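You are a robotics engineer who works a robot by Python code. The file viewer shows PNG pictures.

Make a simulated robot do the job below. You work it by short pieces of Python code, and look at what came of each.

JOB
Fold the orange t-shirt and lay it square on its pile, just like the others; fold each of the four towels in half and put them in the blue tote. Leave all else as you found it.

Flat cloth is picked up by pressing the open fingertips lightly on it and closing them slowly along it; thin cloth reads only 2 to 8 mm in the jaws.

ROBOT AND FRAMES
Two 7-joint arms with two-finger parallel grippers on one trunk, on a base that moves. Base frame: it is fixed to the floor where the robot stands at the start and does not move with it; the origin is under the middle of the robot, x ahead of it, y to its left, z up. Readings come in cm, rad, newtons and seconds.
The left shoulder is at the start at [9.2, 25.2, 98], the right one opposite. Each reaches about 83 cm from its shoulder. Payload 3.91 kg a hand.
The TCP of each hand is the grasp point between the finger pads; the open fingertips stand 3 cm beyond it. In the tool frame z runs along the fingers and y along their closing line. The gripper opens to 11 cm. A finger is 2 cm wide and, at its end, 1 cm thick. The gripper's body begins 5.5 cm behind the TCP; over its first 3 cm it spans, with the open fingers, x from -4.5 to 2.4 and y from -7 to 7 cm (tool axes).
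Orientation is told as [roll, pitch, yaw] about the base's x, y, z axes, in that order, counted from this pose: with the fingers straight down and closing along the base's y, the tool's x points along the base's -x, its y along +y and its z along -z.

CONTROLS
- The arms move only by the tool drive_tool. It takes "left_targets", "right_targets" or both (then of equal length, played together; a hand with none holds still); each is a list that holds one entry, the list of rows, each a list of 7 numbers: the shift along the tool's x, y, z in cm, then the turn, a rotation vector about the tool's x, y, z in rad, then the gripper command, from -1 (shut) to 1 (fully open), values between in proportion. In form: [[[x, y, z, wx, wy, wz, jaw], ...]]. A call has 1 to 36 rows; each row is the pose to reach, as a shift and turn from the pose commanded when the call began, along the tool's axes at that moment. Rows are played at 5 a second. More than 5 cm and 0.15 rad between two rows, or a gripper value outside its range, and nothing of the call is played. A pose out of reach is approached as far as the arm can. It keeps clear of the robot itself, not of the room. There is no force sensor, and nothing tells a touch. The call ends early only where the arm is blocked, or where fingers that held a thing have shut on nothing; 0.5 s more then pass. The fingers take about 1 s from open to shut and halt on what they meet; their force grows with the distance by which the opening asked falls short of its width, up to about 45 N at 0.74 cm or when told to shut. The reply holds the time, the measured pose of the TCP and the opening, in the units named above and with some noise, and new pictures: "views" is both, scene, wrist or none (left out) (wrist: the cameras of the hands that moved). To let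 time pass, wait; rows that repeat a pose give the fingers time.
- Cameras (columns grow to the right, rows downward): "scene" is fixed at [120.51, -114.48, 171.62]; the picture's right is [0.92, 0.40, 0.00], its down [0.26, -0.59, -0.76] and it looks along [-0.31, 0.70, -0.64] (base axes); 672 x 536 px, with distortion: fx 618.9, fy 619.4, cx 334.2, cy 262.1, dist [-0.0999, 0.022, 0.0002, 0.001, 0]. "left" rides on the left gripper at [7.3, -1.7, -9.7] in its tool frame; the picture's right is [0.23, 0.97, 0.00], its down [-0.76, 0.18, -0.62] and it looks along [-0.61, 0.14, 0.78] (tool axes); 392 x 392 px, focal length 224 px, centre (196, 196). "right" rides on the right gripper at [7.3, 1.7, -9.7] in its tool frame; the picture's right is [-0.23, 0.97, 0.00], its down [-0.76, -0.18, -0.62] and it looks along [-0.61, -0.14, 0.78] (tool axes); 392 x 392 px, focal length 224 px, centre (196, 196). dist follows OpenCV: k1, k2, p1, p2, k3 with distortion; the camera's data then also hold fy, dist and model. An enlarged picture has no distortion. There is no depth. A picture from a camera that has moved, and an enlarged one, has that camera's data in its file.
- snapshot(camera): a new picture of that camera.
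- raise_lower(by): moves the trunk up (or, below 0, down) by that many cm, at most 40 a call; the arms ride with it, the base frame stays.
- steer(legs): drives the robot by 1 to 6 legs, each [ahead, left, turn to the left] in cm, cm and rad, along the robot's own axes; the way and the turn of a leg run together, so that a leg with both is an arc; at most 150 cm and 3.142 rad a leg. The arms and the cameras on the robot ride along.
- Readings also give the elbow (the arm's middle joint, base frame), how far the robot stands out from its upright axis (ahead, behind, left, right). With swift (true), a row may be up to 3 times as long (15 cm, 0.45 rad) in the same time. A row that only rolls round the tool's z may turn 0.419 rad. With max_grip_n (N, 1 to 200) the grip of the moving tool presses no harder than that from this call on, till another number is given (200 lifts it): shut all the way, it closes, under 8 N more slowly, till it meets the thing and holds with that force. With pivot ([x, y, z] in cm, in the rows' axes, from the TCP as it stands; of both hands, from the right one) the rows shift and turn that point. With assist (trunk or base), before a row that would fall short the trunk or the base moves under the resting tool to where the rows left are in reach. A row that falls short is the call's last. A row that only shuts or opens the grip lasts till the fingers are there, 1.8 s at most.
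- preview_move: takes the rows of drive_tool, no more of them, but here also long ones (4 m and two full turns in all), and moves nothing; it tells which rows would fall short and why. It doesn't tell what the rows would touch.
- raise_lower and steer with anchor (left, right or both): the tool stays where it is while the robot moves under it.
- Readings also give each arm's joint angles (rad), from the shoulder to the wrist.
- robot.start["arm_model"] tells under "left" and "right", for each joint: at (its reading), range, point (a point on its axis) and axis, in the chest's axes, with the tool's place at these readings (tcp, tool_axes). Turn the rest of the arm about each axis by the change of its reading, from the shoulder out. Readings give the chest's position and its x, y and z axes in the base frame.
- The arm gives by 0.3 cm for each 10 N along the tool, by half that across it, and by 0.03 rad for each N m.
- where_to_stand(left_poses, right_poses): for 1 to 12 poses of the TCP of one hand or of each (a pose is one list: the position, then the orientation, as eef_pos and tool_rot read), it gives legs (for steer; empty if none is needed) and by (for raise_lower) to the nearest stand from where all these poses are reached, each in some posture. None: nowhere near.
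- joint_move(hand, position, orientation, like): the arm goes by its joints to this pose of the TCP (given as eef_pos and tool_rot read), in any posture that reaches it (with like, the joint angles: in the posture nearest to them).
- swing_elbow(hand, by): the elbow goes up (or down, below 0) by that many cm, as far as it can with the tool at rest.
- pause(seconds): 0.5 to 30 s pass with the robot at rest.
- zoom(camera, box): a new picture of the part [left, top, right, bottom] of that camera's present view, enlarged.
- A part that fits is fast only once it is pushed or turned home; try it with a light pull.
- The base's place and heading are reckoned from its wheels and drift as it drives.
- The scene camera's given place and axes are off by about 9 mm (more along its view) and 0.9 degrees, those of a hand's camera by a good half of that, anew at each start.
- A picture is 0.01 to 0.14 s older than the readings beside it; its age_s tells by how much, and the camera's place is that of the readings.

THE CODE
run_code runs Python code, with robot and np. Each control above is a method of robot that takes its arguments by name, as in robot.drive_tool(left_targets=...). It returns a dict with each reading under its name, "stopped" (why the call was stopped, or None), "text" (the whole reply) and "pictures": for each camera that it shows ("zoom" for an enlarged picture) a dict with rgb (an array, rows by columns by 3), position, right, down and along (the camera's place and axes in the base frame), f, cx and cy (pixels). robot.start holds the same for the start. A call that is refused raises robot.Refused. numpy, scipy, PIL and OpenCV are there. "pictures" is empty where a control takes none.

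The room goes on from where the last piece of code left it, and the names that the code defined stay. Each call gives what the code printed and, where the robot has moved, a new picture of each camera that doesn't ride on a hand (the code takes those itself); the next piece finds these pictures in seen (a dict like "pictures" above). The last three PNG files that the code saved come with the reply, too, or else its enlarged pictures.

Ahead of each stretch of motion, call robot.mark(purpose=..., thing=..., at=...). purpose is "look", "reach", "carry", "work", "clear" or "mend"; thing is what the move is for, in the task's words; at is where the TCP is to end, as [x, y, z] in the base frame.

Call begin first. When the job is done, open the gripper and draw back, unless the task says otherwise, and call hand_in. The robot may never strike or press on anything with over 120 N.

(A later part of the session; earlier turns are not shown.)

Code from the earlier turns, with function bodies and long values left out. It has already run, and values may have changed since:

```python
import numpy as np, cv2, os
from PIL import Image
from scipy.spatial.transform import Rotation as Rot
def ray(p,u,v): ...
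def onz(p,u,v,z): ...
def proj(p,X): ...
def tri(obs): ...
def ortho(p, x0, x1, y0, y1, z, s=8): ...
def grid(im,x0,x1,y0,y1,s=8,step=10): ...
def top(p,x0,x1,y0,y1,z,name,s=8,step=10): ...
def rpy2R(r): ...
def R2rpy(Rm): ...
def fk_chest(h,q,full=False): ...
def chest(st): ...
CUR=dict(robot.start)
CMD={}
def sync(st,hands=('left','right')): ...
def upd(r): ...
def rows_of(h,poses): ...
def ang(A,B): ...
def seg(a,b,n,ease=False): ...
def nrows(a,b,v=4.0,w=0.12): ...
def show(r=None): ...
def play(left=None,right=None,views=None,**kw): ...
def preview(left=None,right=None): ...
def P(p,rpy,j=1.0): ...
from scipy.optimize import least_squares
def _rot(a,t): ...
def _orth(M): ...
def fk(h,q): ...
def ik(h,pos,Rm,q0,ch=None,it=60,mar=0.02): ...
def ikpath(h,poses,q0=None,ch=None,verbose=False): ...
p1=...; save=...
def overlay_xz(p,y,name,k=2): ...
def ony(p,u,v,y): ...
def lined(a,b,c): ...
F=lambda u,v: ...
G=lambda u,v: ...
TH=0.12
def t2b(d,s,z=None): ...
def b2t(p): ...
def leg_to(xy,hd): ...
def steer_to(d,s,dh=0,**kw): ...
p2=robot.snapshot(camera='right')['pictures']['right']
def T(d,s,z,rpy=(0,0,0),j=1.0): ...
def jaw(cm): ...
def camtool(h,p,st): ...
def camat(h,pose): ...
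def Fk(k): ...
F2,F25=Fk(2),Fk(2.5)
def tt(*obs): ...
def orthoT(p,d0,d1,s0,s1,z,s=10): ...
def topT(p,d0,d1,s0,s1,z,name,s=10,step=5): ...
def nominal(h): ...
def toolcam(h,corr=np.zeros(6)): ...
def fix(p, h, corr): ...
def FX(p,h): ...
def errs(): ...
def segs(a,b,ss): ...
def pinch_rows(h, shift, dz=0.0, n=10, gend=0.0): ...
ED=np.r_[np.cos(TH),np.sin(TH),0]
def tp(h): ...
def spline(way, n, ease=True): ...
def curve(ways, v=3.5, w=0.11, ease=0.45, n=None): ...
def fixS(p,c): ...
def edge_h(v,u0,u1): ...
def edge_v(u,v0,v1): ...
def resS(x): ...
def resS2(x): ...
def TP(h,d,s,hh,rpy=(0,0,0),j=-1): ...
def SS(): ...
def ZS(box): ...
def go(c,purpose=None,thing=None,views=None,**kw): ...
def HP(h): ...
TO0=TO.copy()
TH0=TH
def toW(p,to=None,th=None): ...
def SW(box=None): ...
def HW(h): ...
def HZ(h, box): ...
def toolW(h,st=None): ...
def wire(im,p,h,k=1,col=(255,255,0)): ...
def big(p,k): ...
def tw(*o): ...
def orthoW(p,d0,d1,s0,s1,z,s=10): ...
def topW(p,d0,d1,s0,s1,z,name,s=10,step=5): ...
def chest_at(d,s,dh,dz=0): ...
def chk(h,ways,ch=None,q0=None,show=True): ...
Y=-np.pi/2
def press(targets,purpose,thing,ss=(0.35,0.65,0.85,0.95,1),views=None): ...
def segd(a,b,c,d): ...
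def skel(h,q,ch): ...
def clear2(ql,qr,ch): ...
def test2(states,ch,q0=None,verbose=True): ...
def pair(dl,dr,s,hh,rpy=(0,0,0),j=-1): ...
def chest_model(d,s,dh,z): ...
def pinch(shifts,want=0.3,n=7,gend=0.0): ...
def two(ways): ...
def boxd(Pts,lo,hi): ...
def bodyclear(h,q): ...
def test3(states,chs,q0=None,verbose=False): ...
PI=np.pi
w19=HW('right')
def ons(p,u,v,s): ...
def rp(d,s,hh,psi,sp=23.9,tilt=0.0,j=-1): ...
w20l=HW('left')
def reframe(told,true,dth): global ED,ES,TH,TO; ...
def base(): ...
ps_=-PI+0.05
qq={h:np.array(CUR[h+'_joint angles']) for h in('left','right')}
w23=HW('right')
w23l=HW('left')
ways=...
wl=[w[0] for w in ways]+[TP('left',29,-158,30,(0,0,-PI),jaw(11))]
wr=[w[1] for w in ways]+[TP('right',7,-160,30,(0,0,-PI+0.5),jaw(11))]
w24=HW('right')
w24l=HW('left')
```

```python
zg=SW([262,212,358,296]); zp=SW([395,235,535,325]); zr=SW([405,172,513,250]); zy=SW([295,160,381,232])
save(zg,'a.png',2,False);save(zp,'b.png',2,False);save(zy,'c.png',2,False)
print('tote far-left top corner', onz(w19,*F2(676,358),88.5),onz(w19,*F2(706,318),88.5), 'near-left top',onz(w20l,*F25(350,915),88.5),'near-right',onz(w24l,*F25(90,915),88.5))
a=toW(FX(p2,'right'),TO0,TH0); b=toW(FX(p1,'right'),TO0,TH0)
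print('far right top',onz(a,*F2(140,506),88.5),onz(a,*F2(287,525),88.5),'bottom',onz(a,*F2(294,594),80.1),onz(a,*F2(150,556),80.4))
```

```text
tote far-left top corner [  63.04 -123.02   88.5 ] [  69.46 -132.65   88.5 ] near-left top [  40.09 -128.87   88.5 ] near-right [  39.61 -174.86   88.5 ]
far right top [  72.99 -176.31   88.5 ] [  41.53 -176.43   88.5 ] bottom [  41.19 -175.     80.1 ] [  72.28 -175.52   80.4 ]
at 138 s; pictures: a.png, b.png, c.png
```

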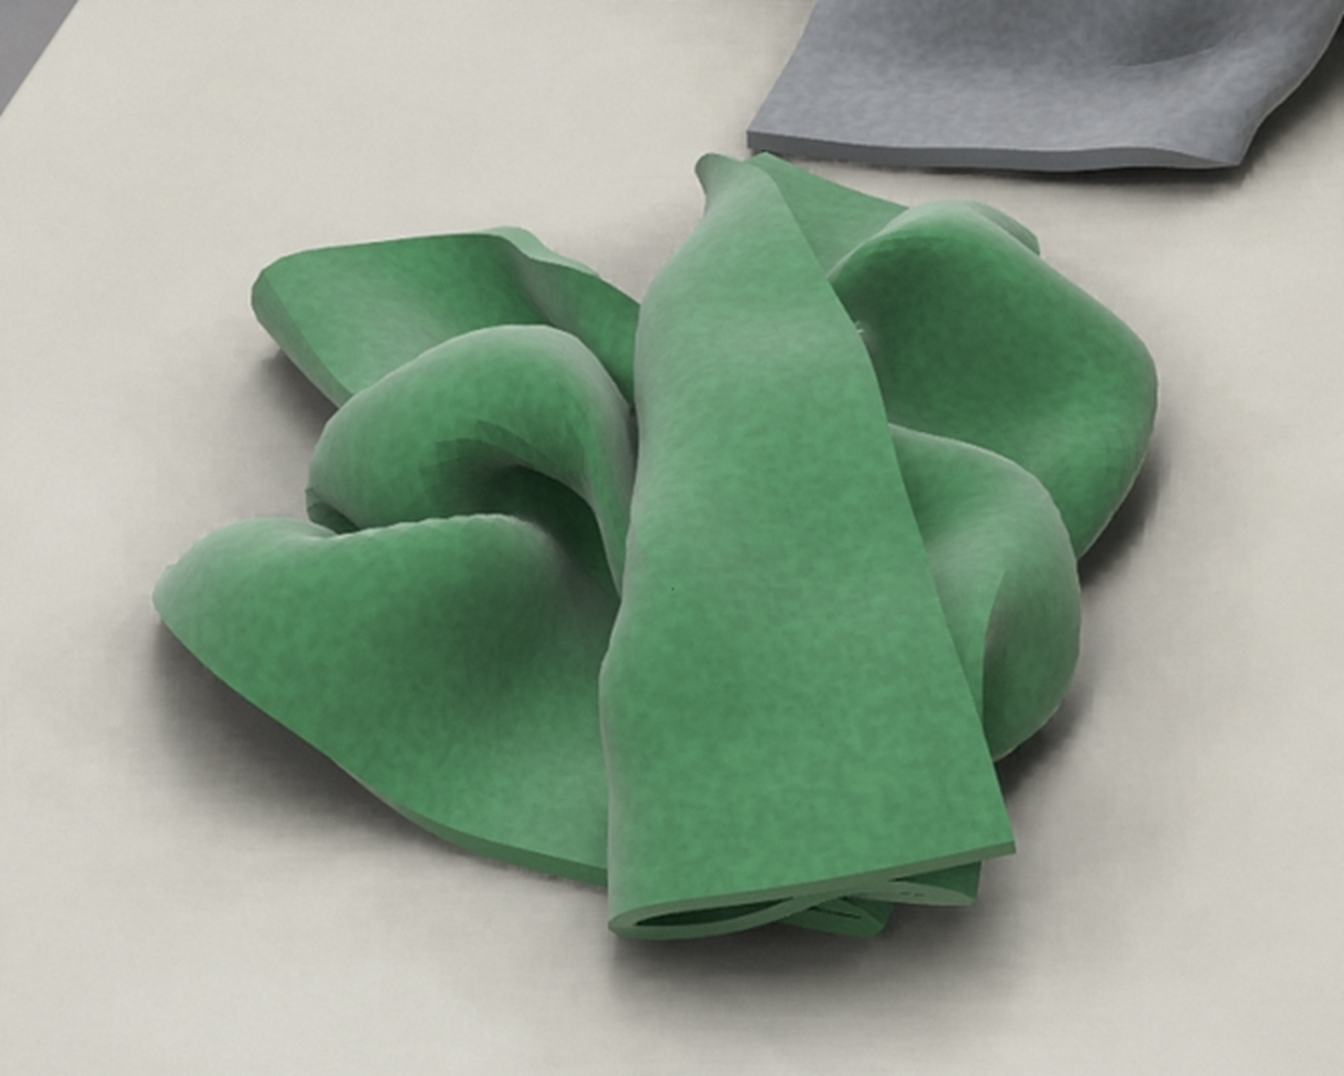

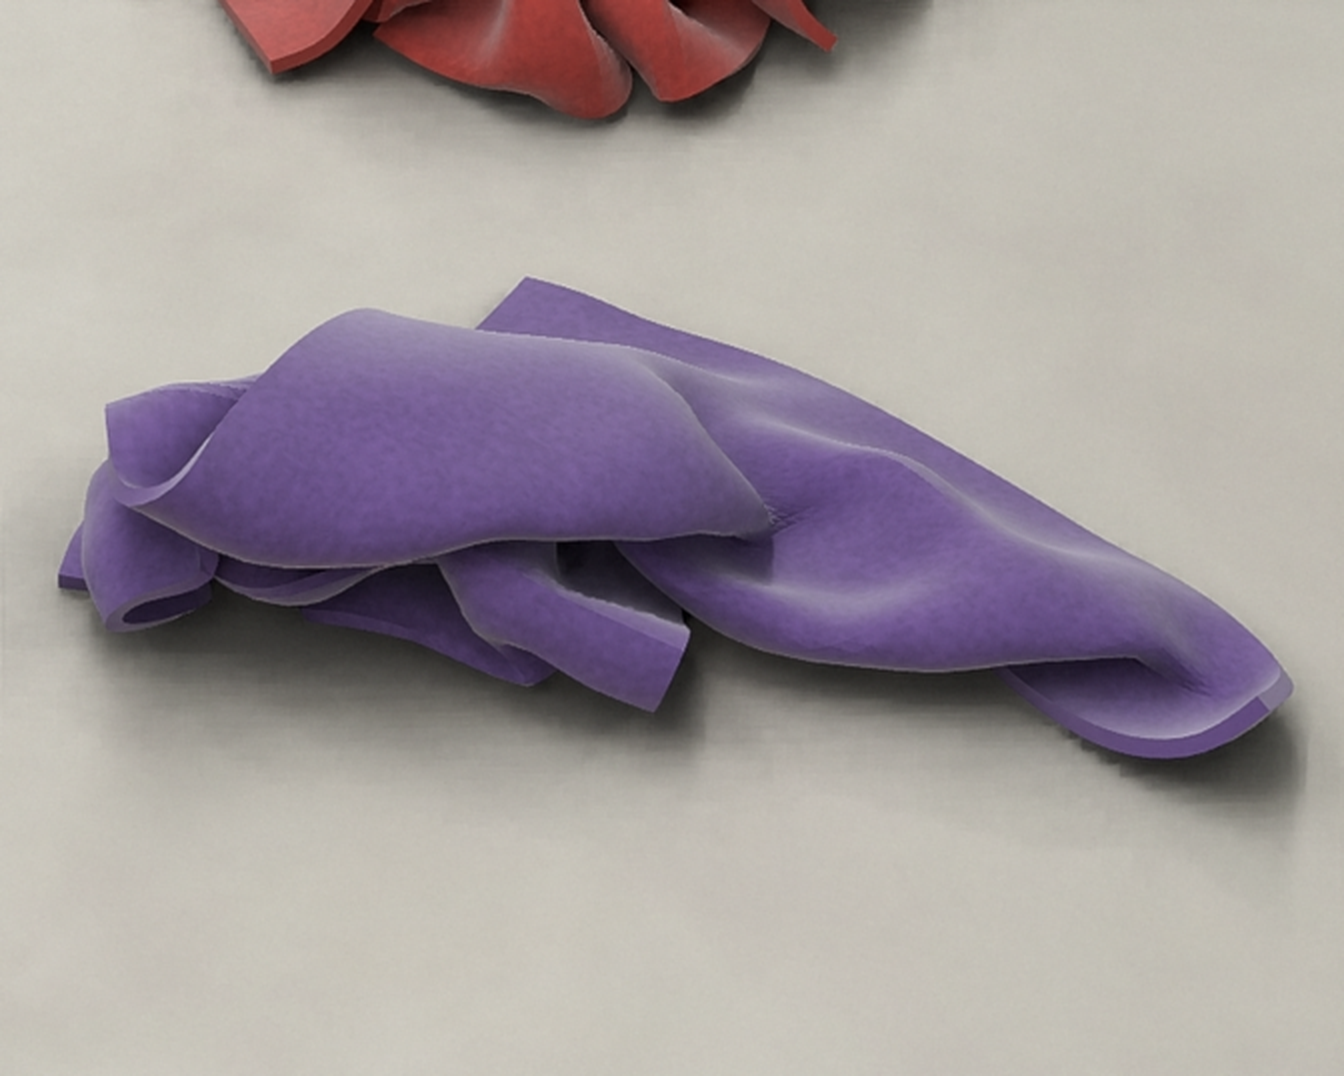

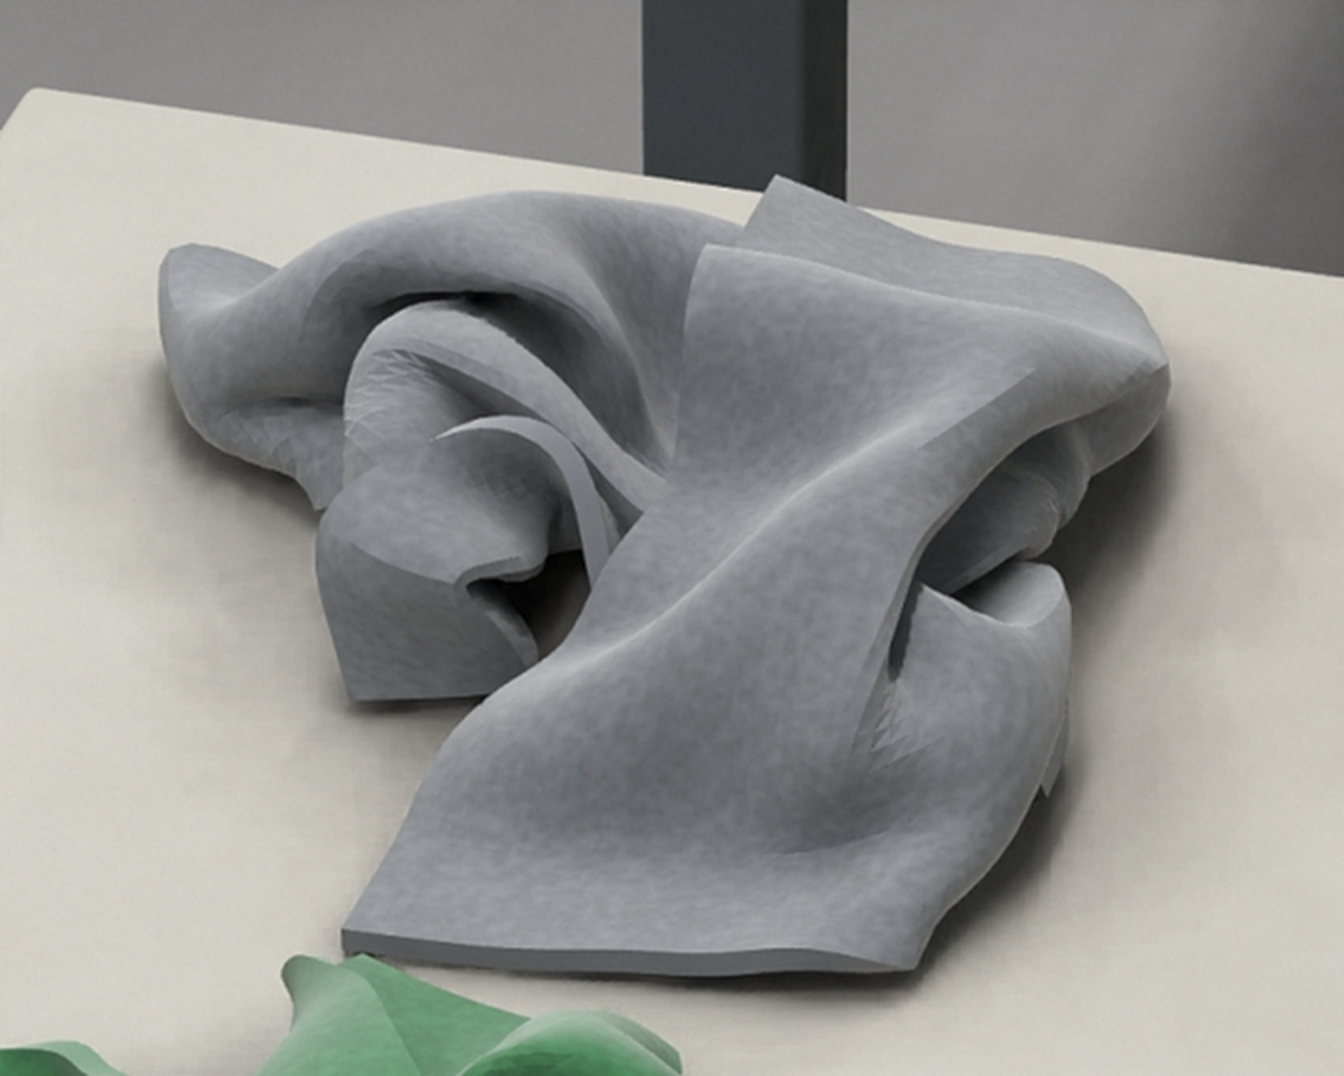

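```python
robot.mark(purpose='reach',thing='green towel',at=list(map(float,t2b(14,-22,105))))
r=steer_to(-25,-34,0); print(tp('left'),tp('right'))
c=curve({'left':[TP('left',17,-20,20,(0,0,0),jaw(11))],'right':[TP('right',17,-44,20,(0,0,0),jaw(11))]},v=4,w=0.13,ease=0.2)
qq={h:np.array(CUR[h+'_joint angles']) for h in('left','right')}
print(test3([(CMD['left'],CMD['right']),(c['left'][-1],c['right'][-1])],chest(CUR),qq,True)[:4])
r=go(c,'reach','green towel')
w25=HW('right');w25l=HW('left');save(w25,'a.png',2.5);save(w25l,'b.png',2.5)
z25=SW([200,120,460,380]); im=big(z25,1.6); wire(im,z25,'left',1.6);wire(im,z25,'right',1.6); Image.fromarray(im).save('c.png')
```

```text
base in table frame [-26.03 -33.17] -0.0069999999999999785
[ 28.85 -16.8  113.18] [ 15.32 -34.21 113.41]
0 err 0.00 clear 7.6 body 13.2 [ 2.38  0.52 -1.78  1.44  1.93 -1.62 -1.42] [ 2.48  0.25 -1.73  1.74 -1.08  1.48  0.11]
1 err 0.00 clear 6.5 body 14.0 [ 2.5   0.56 -2.07  2.01  1.91 -1.22  1.27] [ 2.19  0.55 -1.69  1.96 -1.39  1.5  -1.75]
(np.float64(0.00020935801217285862), np.float64(6.549010815249792), np.float64(13.179763260826505), np.float64(0.38886301818796953))
{'left': [0.01, 0.07, -0.01, 11.02], 'right': [-0.0, 0.09, -0.02, 10.98]}
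at 150 s; pictures: scene, a.png, b.png, c.png
```

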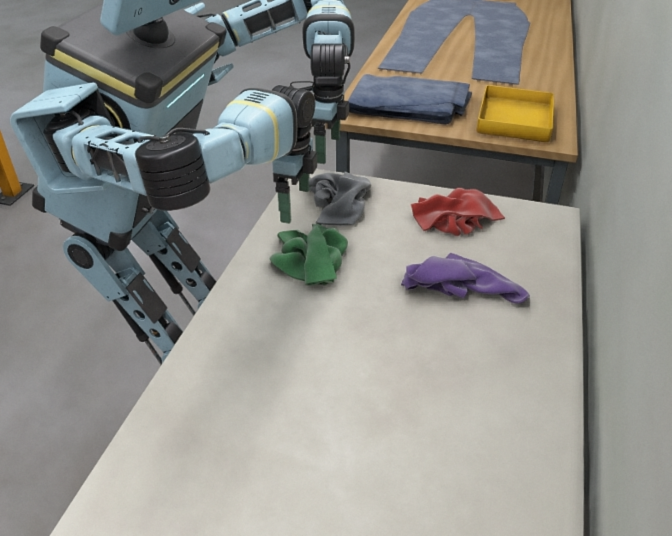

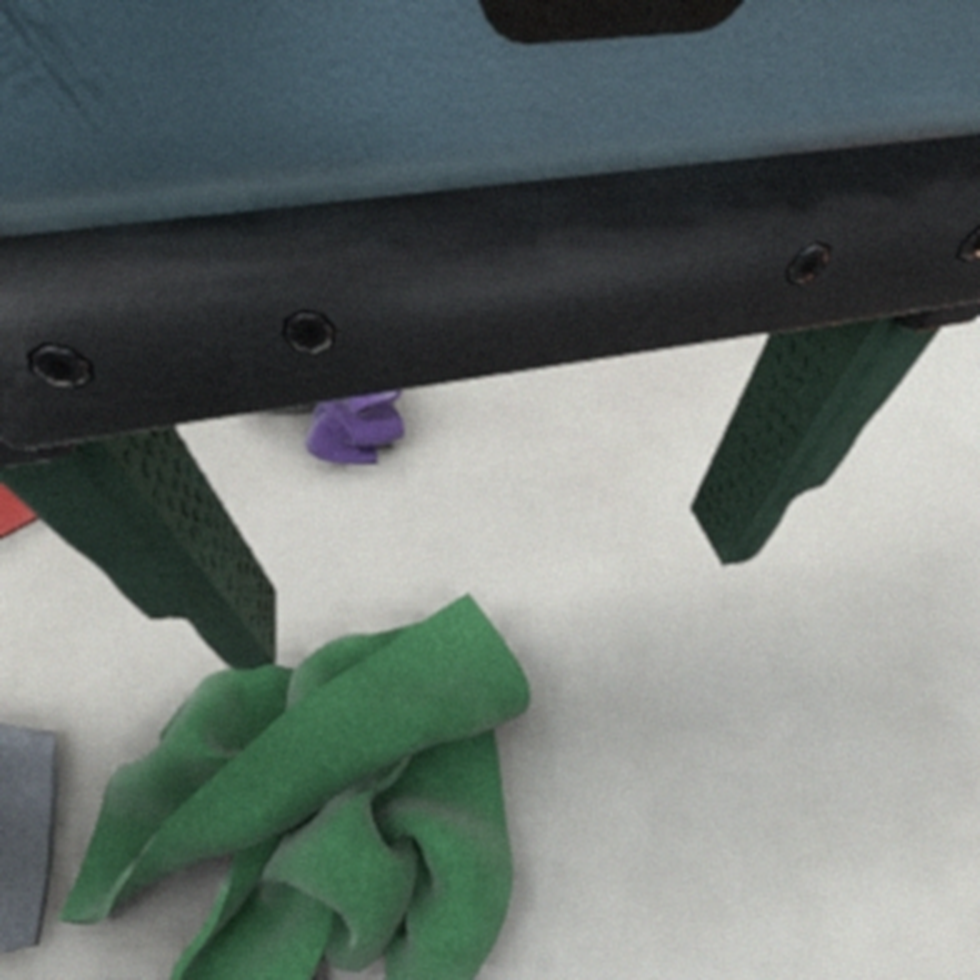

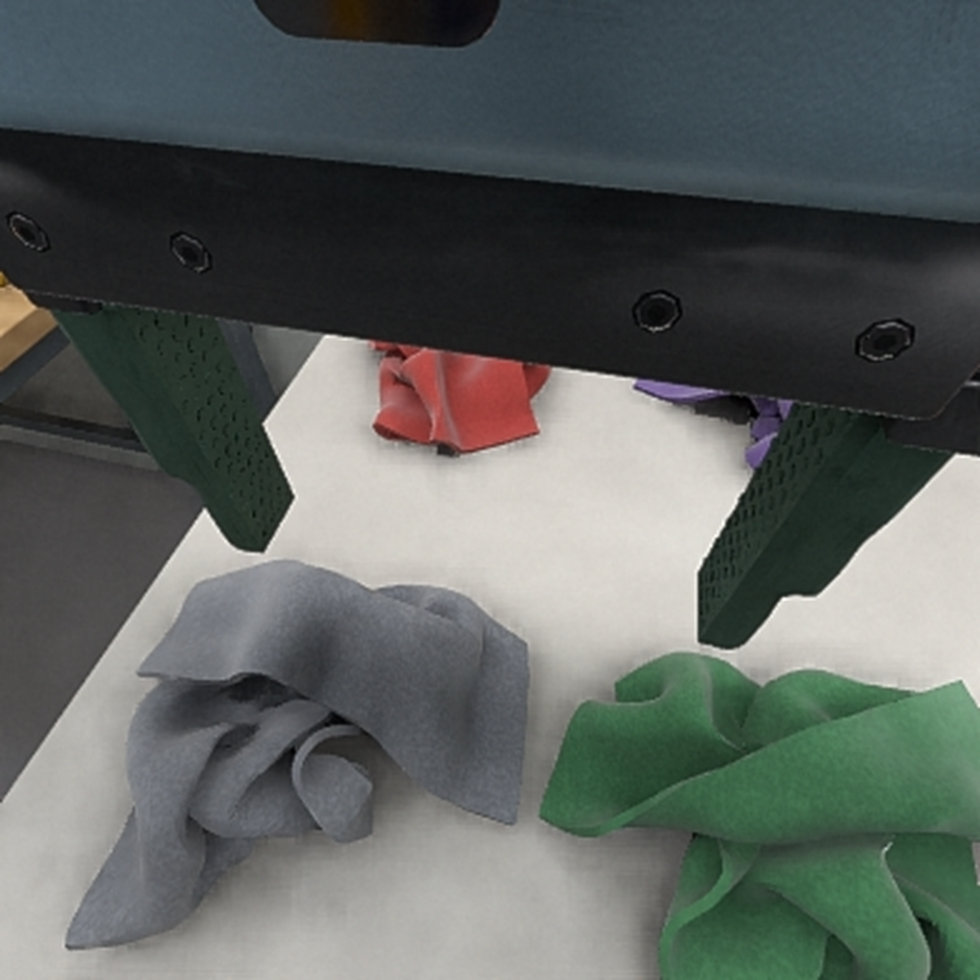

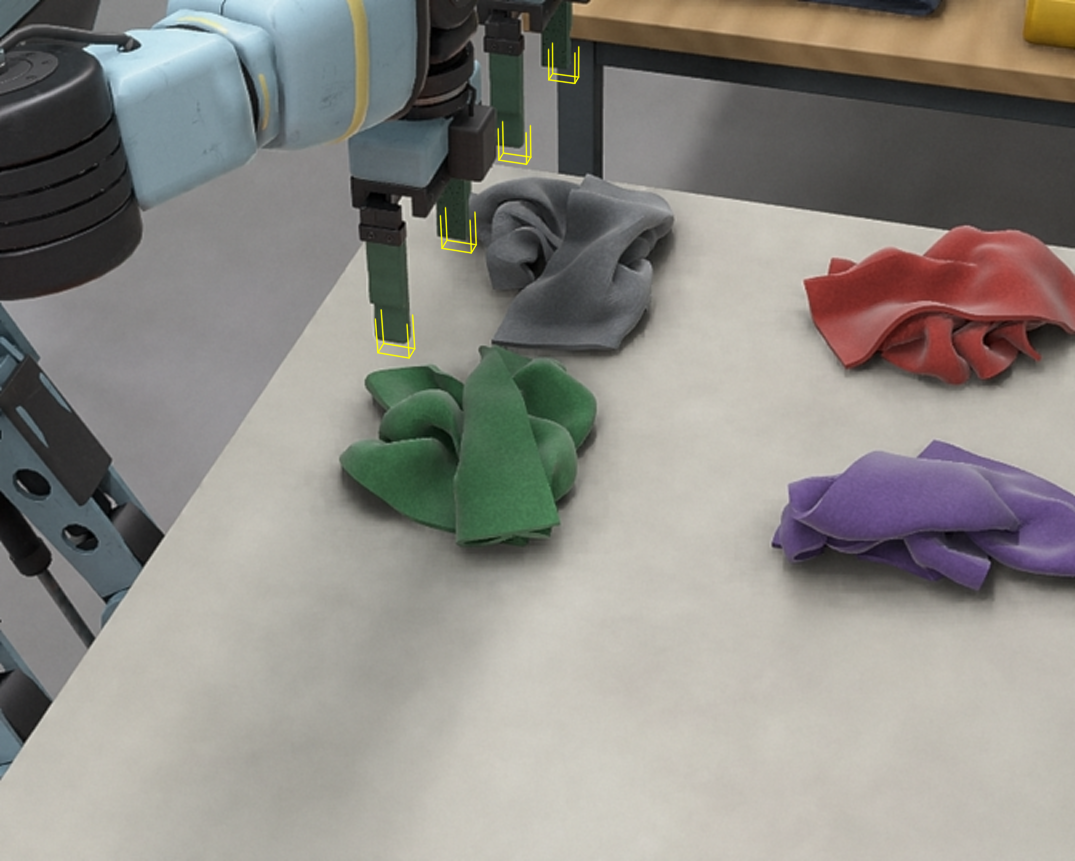

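```python
def shiftW(p,x,c0):
    Rz=Rot.from_euler('z',x[2]).as_matrix(); q=dict(p)
    q['position']=Rz@(np.array(p['position'])-c0)+c0+[x[0],x[1],0]
    for k in('right','down','along'): q[k]=Rz@np.array(p[k])
    return q
def isscene(p): return p['position'][2]>165 and p['position'][1]<-130
def register(feats,tips=(),edges=(),pics=(),sth=0.01):
    # feats: lists of (pic,u,v); tips: (scene pic,u,v,told point); edges: (hand pic,u,v) on the table's near edge
    c0=np.r_[(tp('left')[:2]+tp('right')[:2])/2,0]
    def res(x):
        r=[x[0]/3,x[1]/3,x[2]/sth]
        for f in feats:
            oo=[(p if isscene(p) else shiftW(p,x,c0),u,v) for p,u,v in f]; X,_=tri(oo)
            for ob in oo:
                o,d=ray(*ob); r+=list(np.cross(X-o,d)/0.2)
        for p,u,v,X in tips:
            X2=Rot.from_euler('z',x[2]).apply(np.array(X)-c0)+c0+[x[0],x[1],0]; r+=list((onz(p,u,v,X2[2])-X2)[:2]/0.3)
        for p,u,v in edges: r.append((onz(shiftW(p,x,c0),u,v,80)[0]+1.5)/0.3)
        return r
    s_=least_squares(res,np.zeros(3),x_scale=[1,1,.01]); x=s_.x
    print('drift',x[:2],'%.3f'%x[2],'max res %.1f'%np.abs(s_.fun).max())
    reframe(tuple(c0[:2]),tuple(c0[:2]+x[:2]),-x[2])
    for p in pics: p.update(shiftW(p,x,c0))
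    return x
def tipedge(h,sg):
    pos,Rm,gap=toolW(h); return pos+Rm@[0,sg*(gap/2+0.8),2.95]
K2=lambda u,v:(u/2,v/2)
x=register([[(zy,*K2(343,932)),(w25l,*F25(516,823)),(w25,*F25(38,943))],[(zg,*K2(1014,843)),(w25,*F25(469,595)),(w25l,*F25(962,682))],[(zy,*K2(778,177)),(w25l,*F25(137,673))],[(zp,*K2(58,580)),(w25,*F25(377,462))],[(zp,*K2(527,277)),(w25l,*F25(633,389))]],
  tips=[(z25,393/1.6,341/1.6,tipedge('right',-1)),(z25,509/1.6,147/1.6,tipedge('left',-1))],pics=[w25,w25l])
print('green A',tw((zg,*K2(1014,843)),(w25,*F25(469,595)),(w25l,*F25(962,682))))
print('green B',tw((zg,*K2(765,153)),(w25,*F25(61,917)),(w25l,*F25(540,816))))
print('green curl',tw((zg,*K2(703,157)),(w25,*F25(108,917)),(w25l,*F25(600,833))))
print('grey A',tw((zy,*K2(343,932)),(w25l,*F25(516,823)),(w25,*F25(38,943))),'grey B',tw((zy,*K2(778,177)),(w25l,*F25(137,673))))
a=HZ('left',[200,240,392,392]); save(a,'a.png',2.8); b=HZ('right',[10,215,230,392]); save(b,'b.png',2.8)
```

```text
drift [-0.71  1.5 ] 0.010 max res 1.7
green A (array([ 25.06, -42.74,  82.69]), array([0.04, 0.23, 0.26]))
green B (array([ 13.96, -21.94,  80.96]), array([0.15, 0.35, 0.22]))
green curl (array([ 13.53, -24.68,  82.55]), array([0.09, 0.16, 0.1 ]))
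grey A (array([ 13.33, -20.9 ,  80.56]), array([0.21, 0.13, 0.28])) grey B (array([14.96, -0.37, 83.86]), array([0.07, 0.07]))
at 150 s; pictures: a.png, b.png
```

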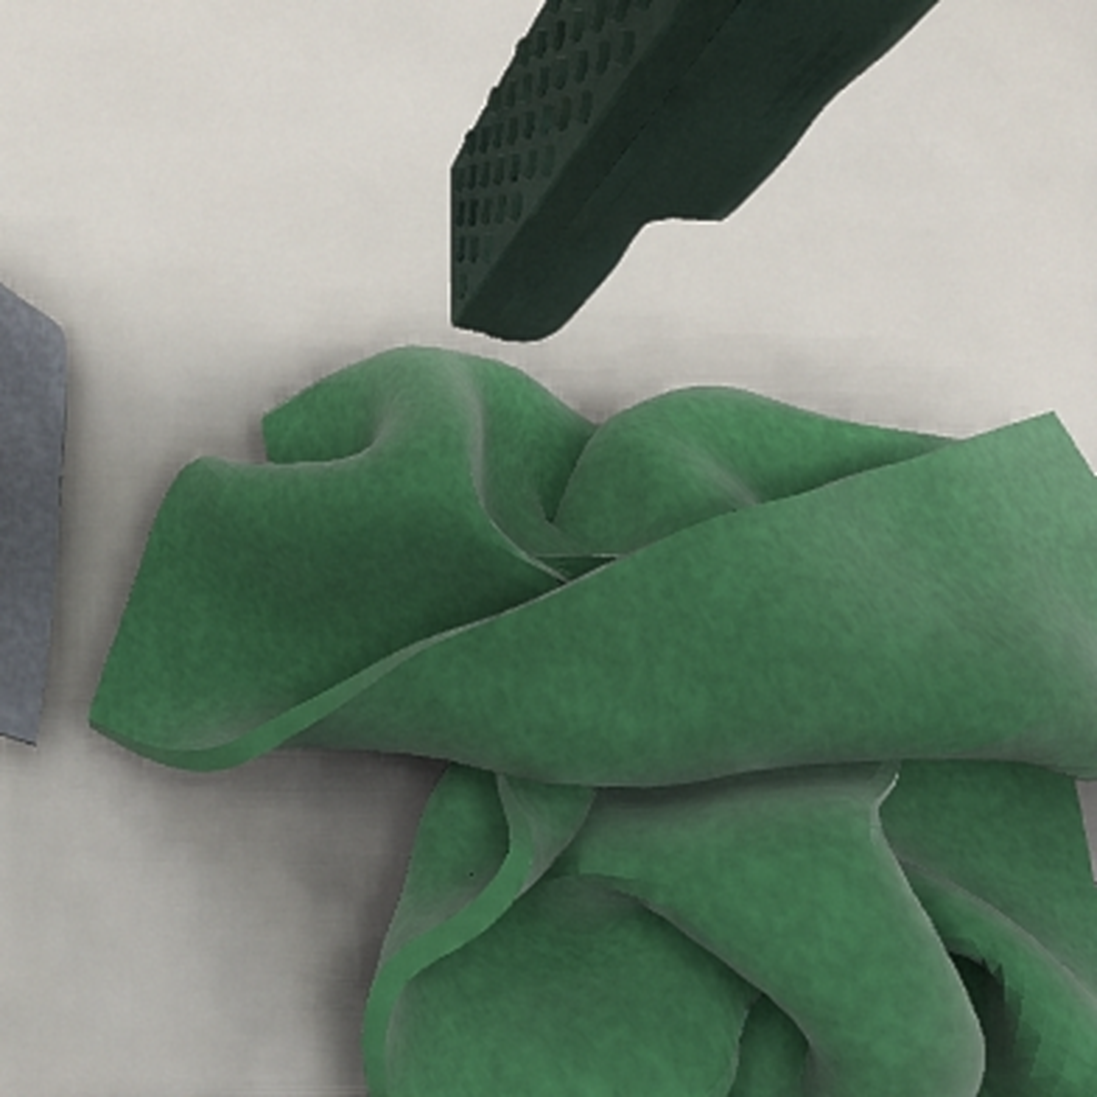

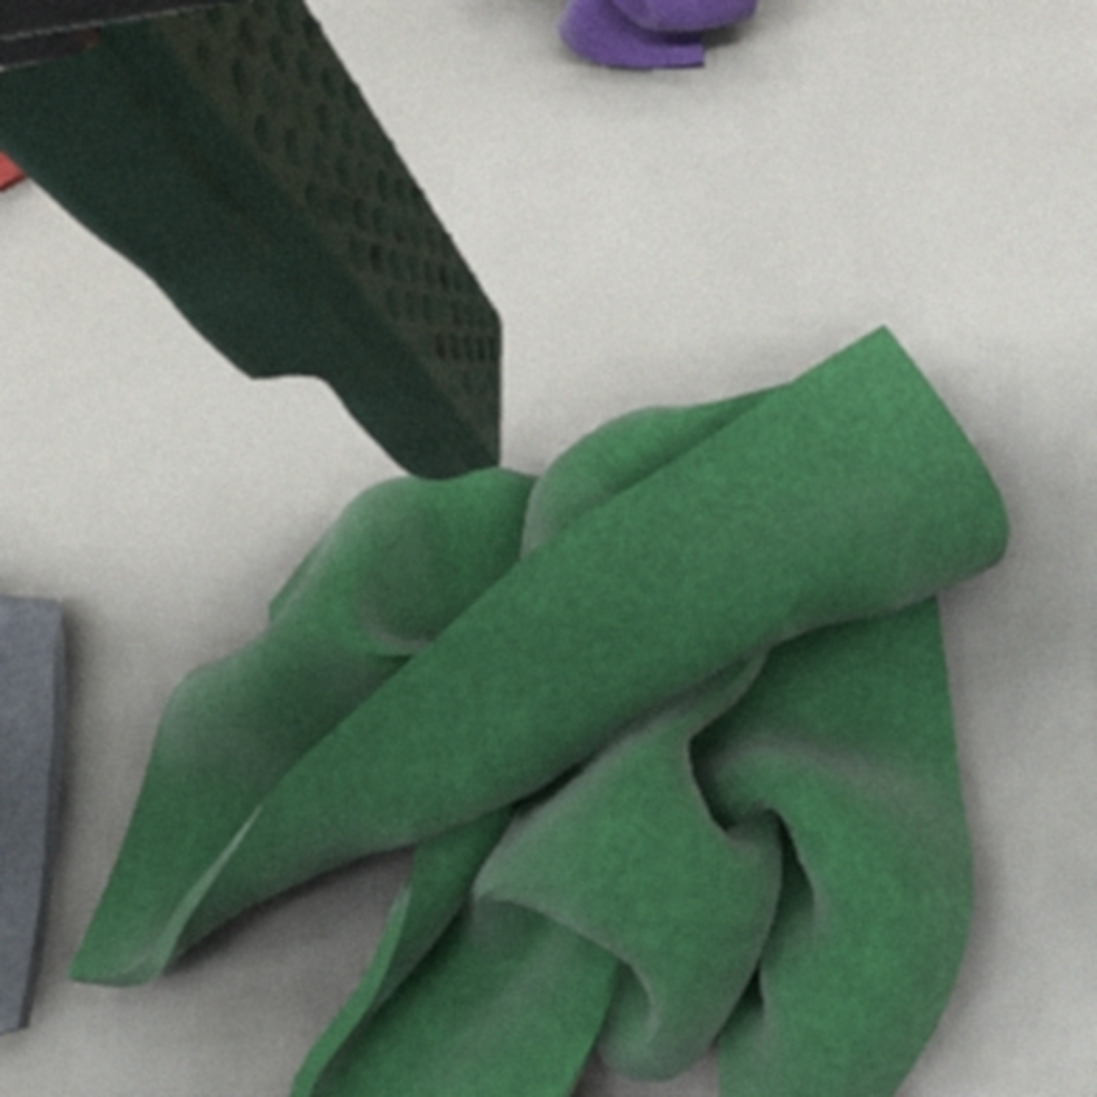

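```python
def TA(h,tip,zdir,ydir,j):
    # pose from fingertip centre (table frame, true z) and tool axes in the table frame
    z=np.array(zdir,float); z/=np.linalg.norm(z); y=np.array(ydir,float); y-=z*(y@z); y/=np.linalg.norm(y)
    Rm=Rot.from_euler('z',TH).as_matrix()@np.array([np.cross(y,z),y,z]).T
    return (t2b(tip[0],tip[1],tip[2])-3*Rm[:,2],Rm,float(j))
def tilted(u,tilt,sign=1):
    u=np.r_[np.array(u,float)/np.linalg.norm(u),0]
    z=u*np.sin(tilt)+[0,0,-np.cos(tilt)]; y=sign*(u*np.cos(tilt)+[0,0,np.sin(tilt)]); return z,y
print('layers',[onz(zg,*K2(u,v),z) for u,v,z in((975,895,81.4),(980,862,81.8),(885,925,80.6),(612,920,82))])
print('edge',tw((zg,*K2(888,420)),(w25l,*F25(790,735))))
A=np.array([25.06,-42.74,82.6])
zA,yA=tilted((-0.97,0.25),0.75,-1)
gA=TA('right',A+1.1*zA,zA,yA,jaw(3)); preA=TA('right',A-3.5*zA,zA,yA,jaw(3.5))
print(R2rpy(gA[1])-[0,0,TH])
preB=TP('left',13.3,-23.6,7,(0,0,Y),jaw(4))
c=curve({'left':[TP('left',15,-21.5,14,(0,0,Y*0.6),jaw(7)),preB],'right':[TA('right',A+[2,-1,11],*tilted((-0.7,0.7),0.4,-1),jaw(7)),preA]},v=3.5,w=0.125,ease=0.3)
def QQ(): return {h:np.array(CUR[h+'_joint angles']) for h in('left','right')}
print(test3([(c['left'][i],c['right'][i]) for i in(0,len(c['left'])//2,-1)]+[(TP('left',13.3,-23.6,0.3,(0,0,Y)),gA)],chest(CUR),QQ(),True)[:4])
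```

```text
layers [array([ 24.38, -42.78,  81.4 ]), array([ 24.34, -42.36,  81.8 ]), array([ 22.82, -43.11,  80.6 ]), array([ 18.73, -45.81,  82.  ])]
edge (array([ 19.66, -32.99,  83.59]), array([0.14, 0.14]))
[-0.75  0.   -1.82]
0 err 0.00 clear 7.2 body 14.9 [ 2.34  0.62 -1.88  2.01  1.82 -1.37  1.28] [ 2.19  0.54 -1.7   1.93 -1.38  1.5  -1.69]
1 err 0.00 clear 8.5 body 14.5 [ 2.26  0.58 -1.87  2.02  1.74 -1.35  0.75] [ 2.12  0.45 -1.81  1.41 -1.11  1.51 -0.69]
2 err 1.98 clear 15.2 body 14.4 [ 2.07  0.45 -1.96  2.01  1.51 -1.22 -0.02] [ 1.76 -0.04 -1.94  0.27 -0.87  1.91 -1.  ]
3 err 0.00 clear 14.8 body 16.2 [ 1.95  0.41 -2.04  1.93  1.38 -1.13 -0.01] [ 1.7  -0.03 -1.99  0.31 -0.84  1.83 -0.99]
(np.float64(1.9816834739341762), np.float64(7.179023884492949), np.float64(14.379546494105647), np.float64(-0.1848751761876481))
at 150 s; pictures: none, as the robot has not moved
```

```python
zA,yA=tilted((-0.87,0.5),0.6,-1)
def clampA(A,zA,yA,back,op,dep=1.1,off=1.3,h='right'):
    yu=yA if yA[2]>0 else -yA
    return TA(h,A+(dep-back)*zA+off*yu,zA,yA,jaw(op))
preA=clampA(A,zA,yA,4,3.8)
c=curve({'left':[TP('left',15,-21.5,14,(0,0,Y*0.6),jaw(7)),preB],'right':[TA('right',A+[0,-1,11],*tilted((-0.5,0.85),0.35,-1),jaw(7)),preA]},v=3.5,w=0.125,ease=0.3)
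print(test3([(c['left'][i],c['right'][i]) for i in(0,len(c['left'])//2,-1)],chest(CUR),QQ(),True)[:4])
r=go(c,'reach','green towel')
w26=HW('right');w26l=HW('left');save(w26,'a.png',2.5);save(w26l,'b.png',2.5)
z26=SW([255,190,385,310]); im=big(z26,1.6); wire(im,z26,'left',1.6);wire(im,z26,'right',1.6); Image.fromarray(im).save('c.png')
```

```text
0 err 0.00 clear 7.2 body 14.9 [ 2.34  0.62 -1.89  2.01  1.82 -1.37  1.29] [ 2.19  0.55 -1.7   1.94 -1.38  1.5  -1.69]
1 err 0.00 clear 8.1 body 14.5 [ 2.27  0.58 -1.87  2.02  1.75 -1.35  0.76] [ 2.14  0.52 -1.81  1.57 -1.14  1.43 -0.48]
2 err 0.00 clear 14.7 body 14.4 [ 2.07  0.45 -1.96  2.01  1.51 -1.22 -0.02] [ 1.84  0.31 -1.84  0.95 -0.93  1.52 -0.5 ]
(np.float64(1.5401937084611687e-05), np.float64(7.180979416750834), np.float64(14.382228695605413), np.float64(0.4819918852901939))
{'left': [0.01, 0.04, 0.02, 4.01], 'right': [-0.05, 0.05, -0.03, 3.77]}
at 156 s; pictures: scene, a.png, b.png, c.png
```

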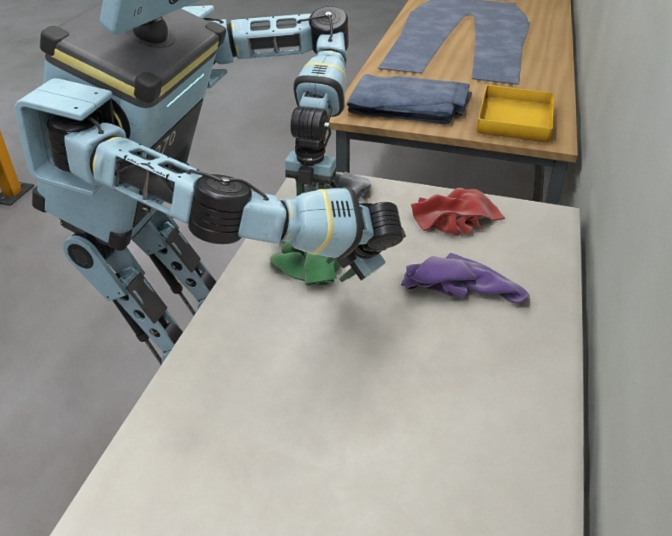

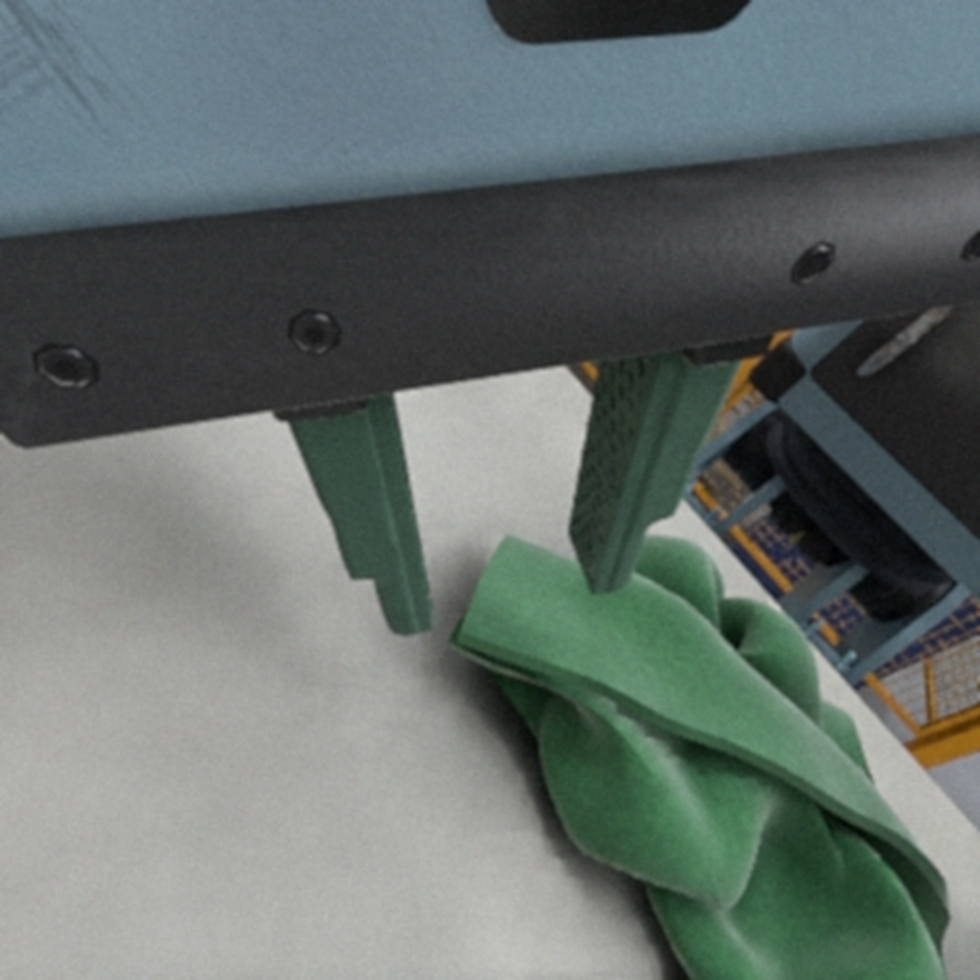

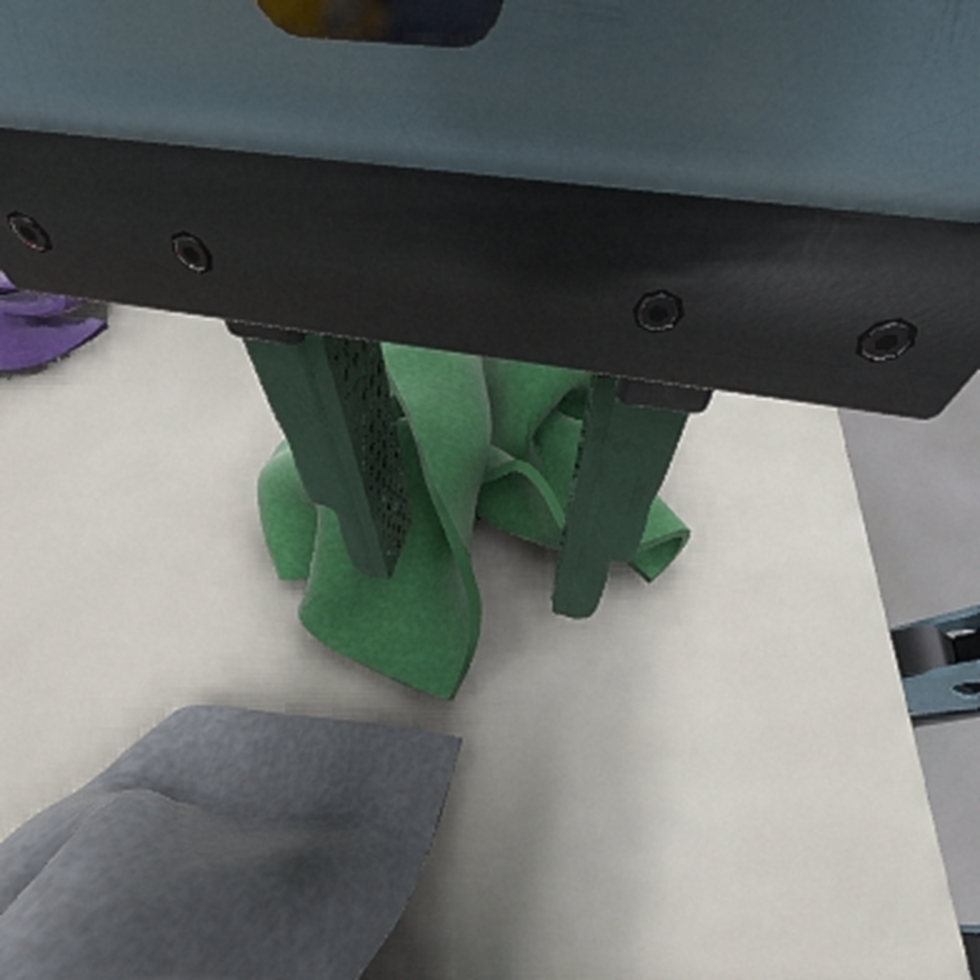

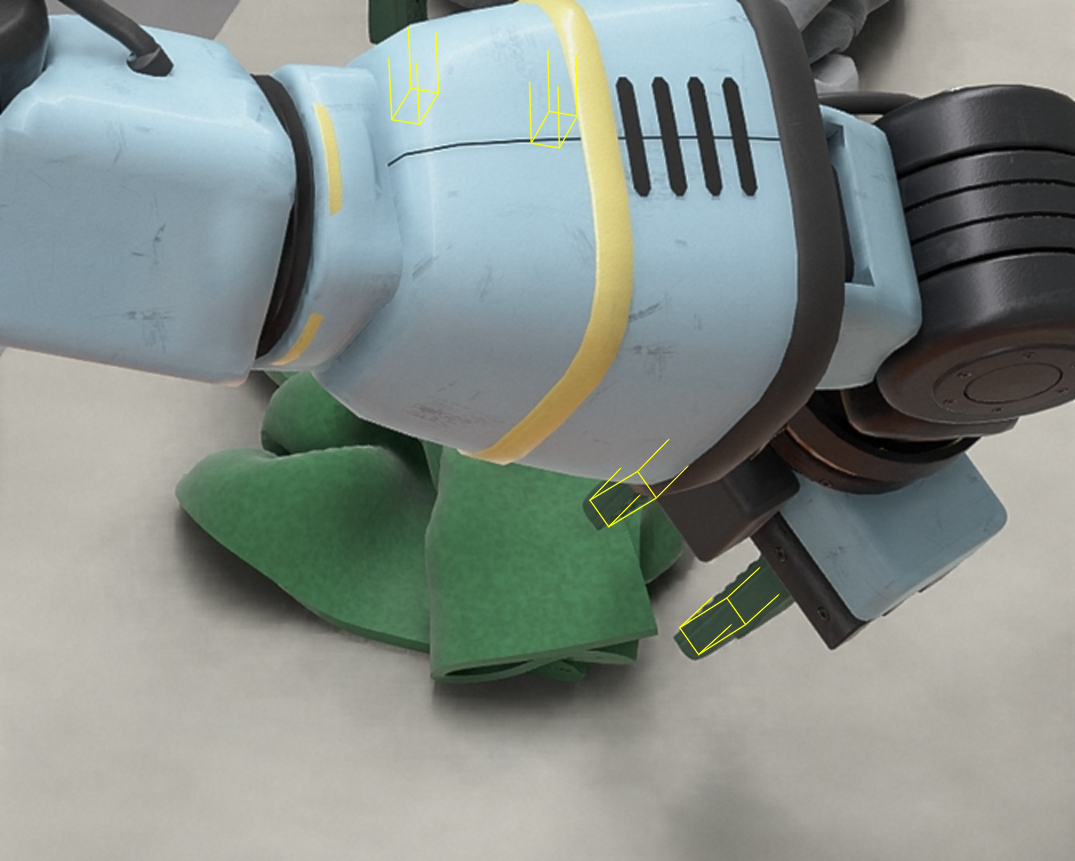

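```python
za=HZ('right',[160,225,230,295]); save(za,'a.png',2)
A2,res=tw((w26,*F25(452,641)),(w25,*F25(469,595)),(zg,*K2(1014,843))); print(A2,res,tw((w26,*F25(452,641)),(w25,*F25(469,595))),tw((w26,*F25(452,641)),(zg,*K2(1014,843))))
print('B',tw((w26l,*F25(451,698)),(w25l,*F25(540,816))),'curl',tw((w26l,*F25(474,590)),(w25l,*F25(600,830))))
print('second layer',tw((w26,*F25(455,650)),(zg,*K2(975,895))))
```

```text
[ 25.21 -42.69  82.69] [0.14 0.13 0.14] (array([ 25.32, -42.68,  82.67]), array([0.1, 0.1])) (array([ 25.08, -42.57,  82.51]), array([0.07, 0.07]))
B (array([ 13.78, -21.89,  80.83]), array([0.01, 0.01])) curl (array([ 13.5 , -24.44,  83.62]), array([0.08, 0.08]))
second layer (array([ 24.22, -42.47,  81.2 ]), array([0.1, 0.1]))
at 156 s; pictures: a.png
```

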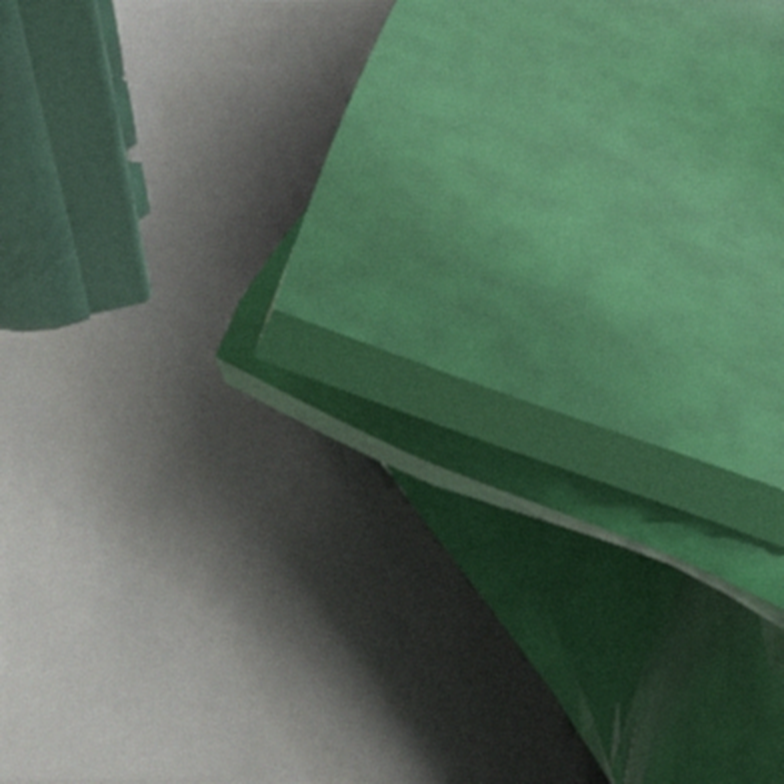

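```python
def ZF(k): return lambda u,v:(392-u/k,392-v/k)
A,res=tw((za,*F2(275,310)),(zg,*K2(1014,843)),(w25,*F25(469,595))); print(A,res)
S2,res=tw((za,*F2(220,365)),(zg,*K2(975,892))); print(S2,res,'depth of 2nd layer',(S2-A)@zA)
A[2]-=0.15
gA=clampA(A,zA,yA,0,3.8,dep=min(1.1,(S2-A)@zA-0.2),off=1.2)
gB=TP('left',13.6,-23.3,0.55,(0,0,Y),jaw(3.6))
r=press({'left':gB,'right':gA},'reach','green towel')
save(HZ('right',[120,180,280,340]),'a.png',2);save(HZ('left',[120,160,280,320]),'b.png',2)
```

```text
[ 25.12 -42.74  82.88] [0.13 0.12 0.09]
[ 24.34 -42.68  81.39] [0.01 0.01] depth of 2nd layer 1.6291499761755392
{'left': [-0.0, 0.05, -0.03, 3.71], 'right': [0.01, 0.05, -0.1, 3.77]}
at 157 s; pictures: scene, a.png, b.png
```

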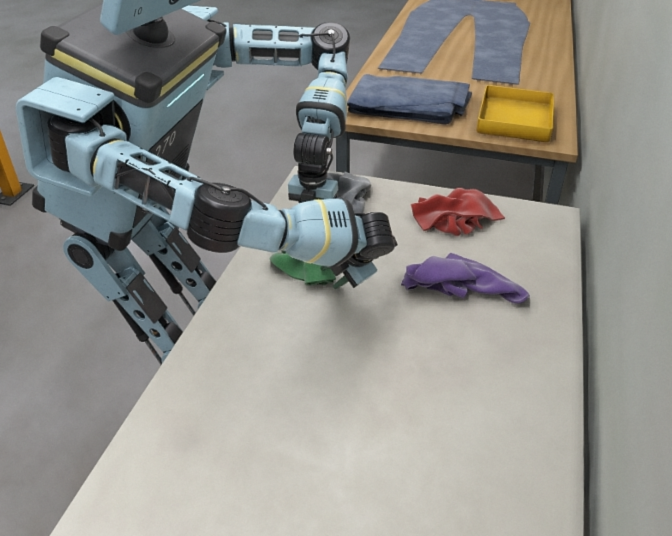

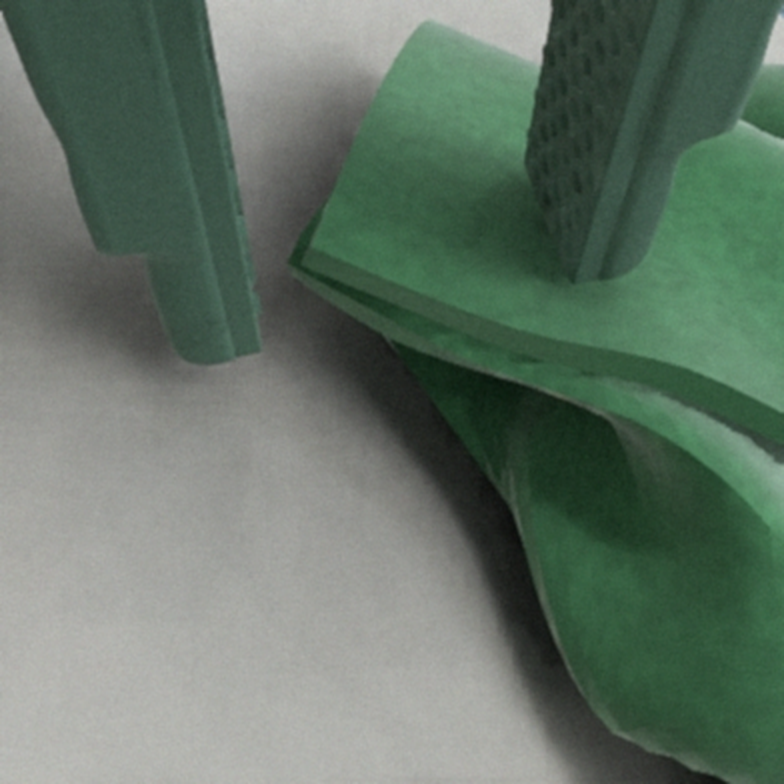

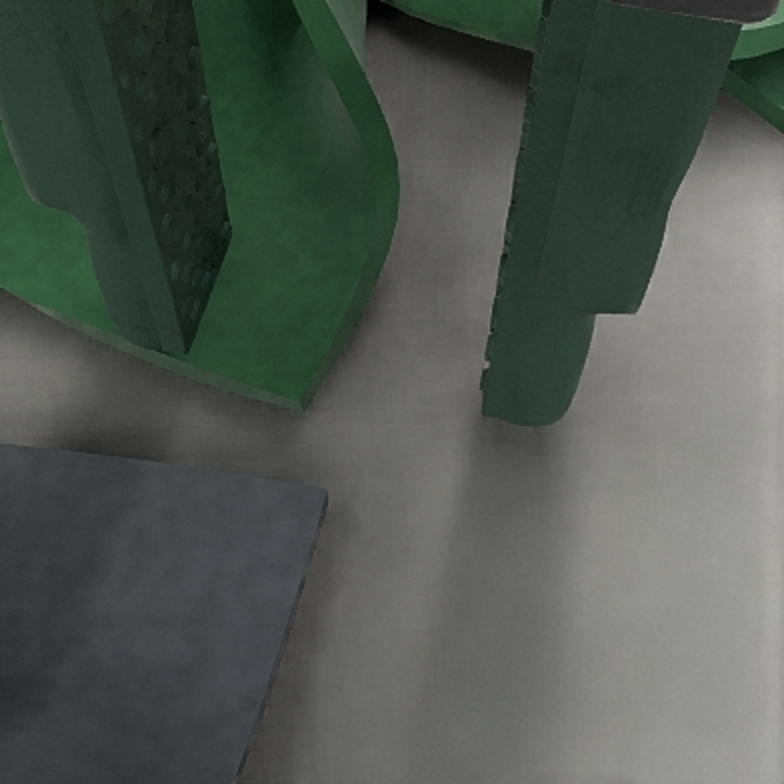

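```python
def tb(v): return Rot.from_euler('z',TH).apply(np.array(v,float))
yu=yA if yA[2]>0 else -yA
r=pinch({'left':1.0*ED,'right':0.4*tb(yu)},want=None,n=6)
save(HZ('right',[120,180,280,340]),'a.png',2);save(HZ('left',[120,160,280,320]),'b.png',2)
```

```text
{'left': [-0.01, 0.12, 0.02, 0.24], 'right': [0.02, 0.09, -0.09, 0.24]}
at 159 s; pictures: scene, a.png, b.png
```

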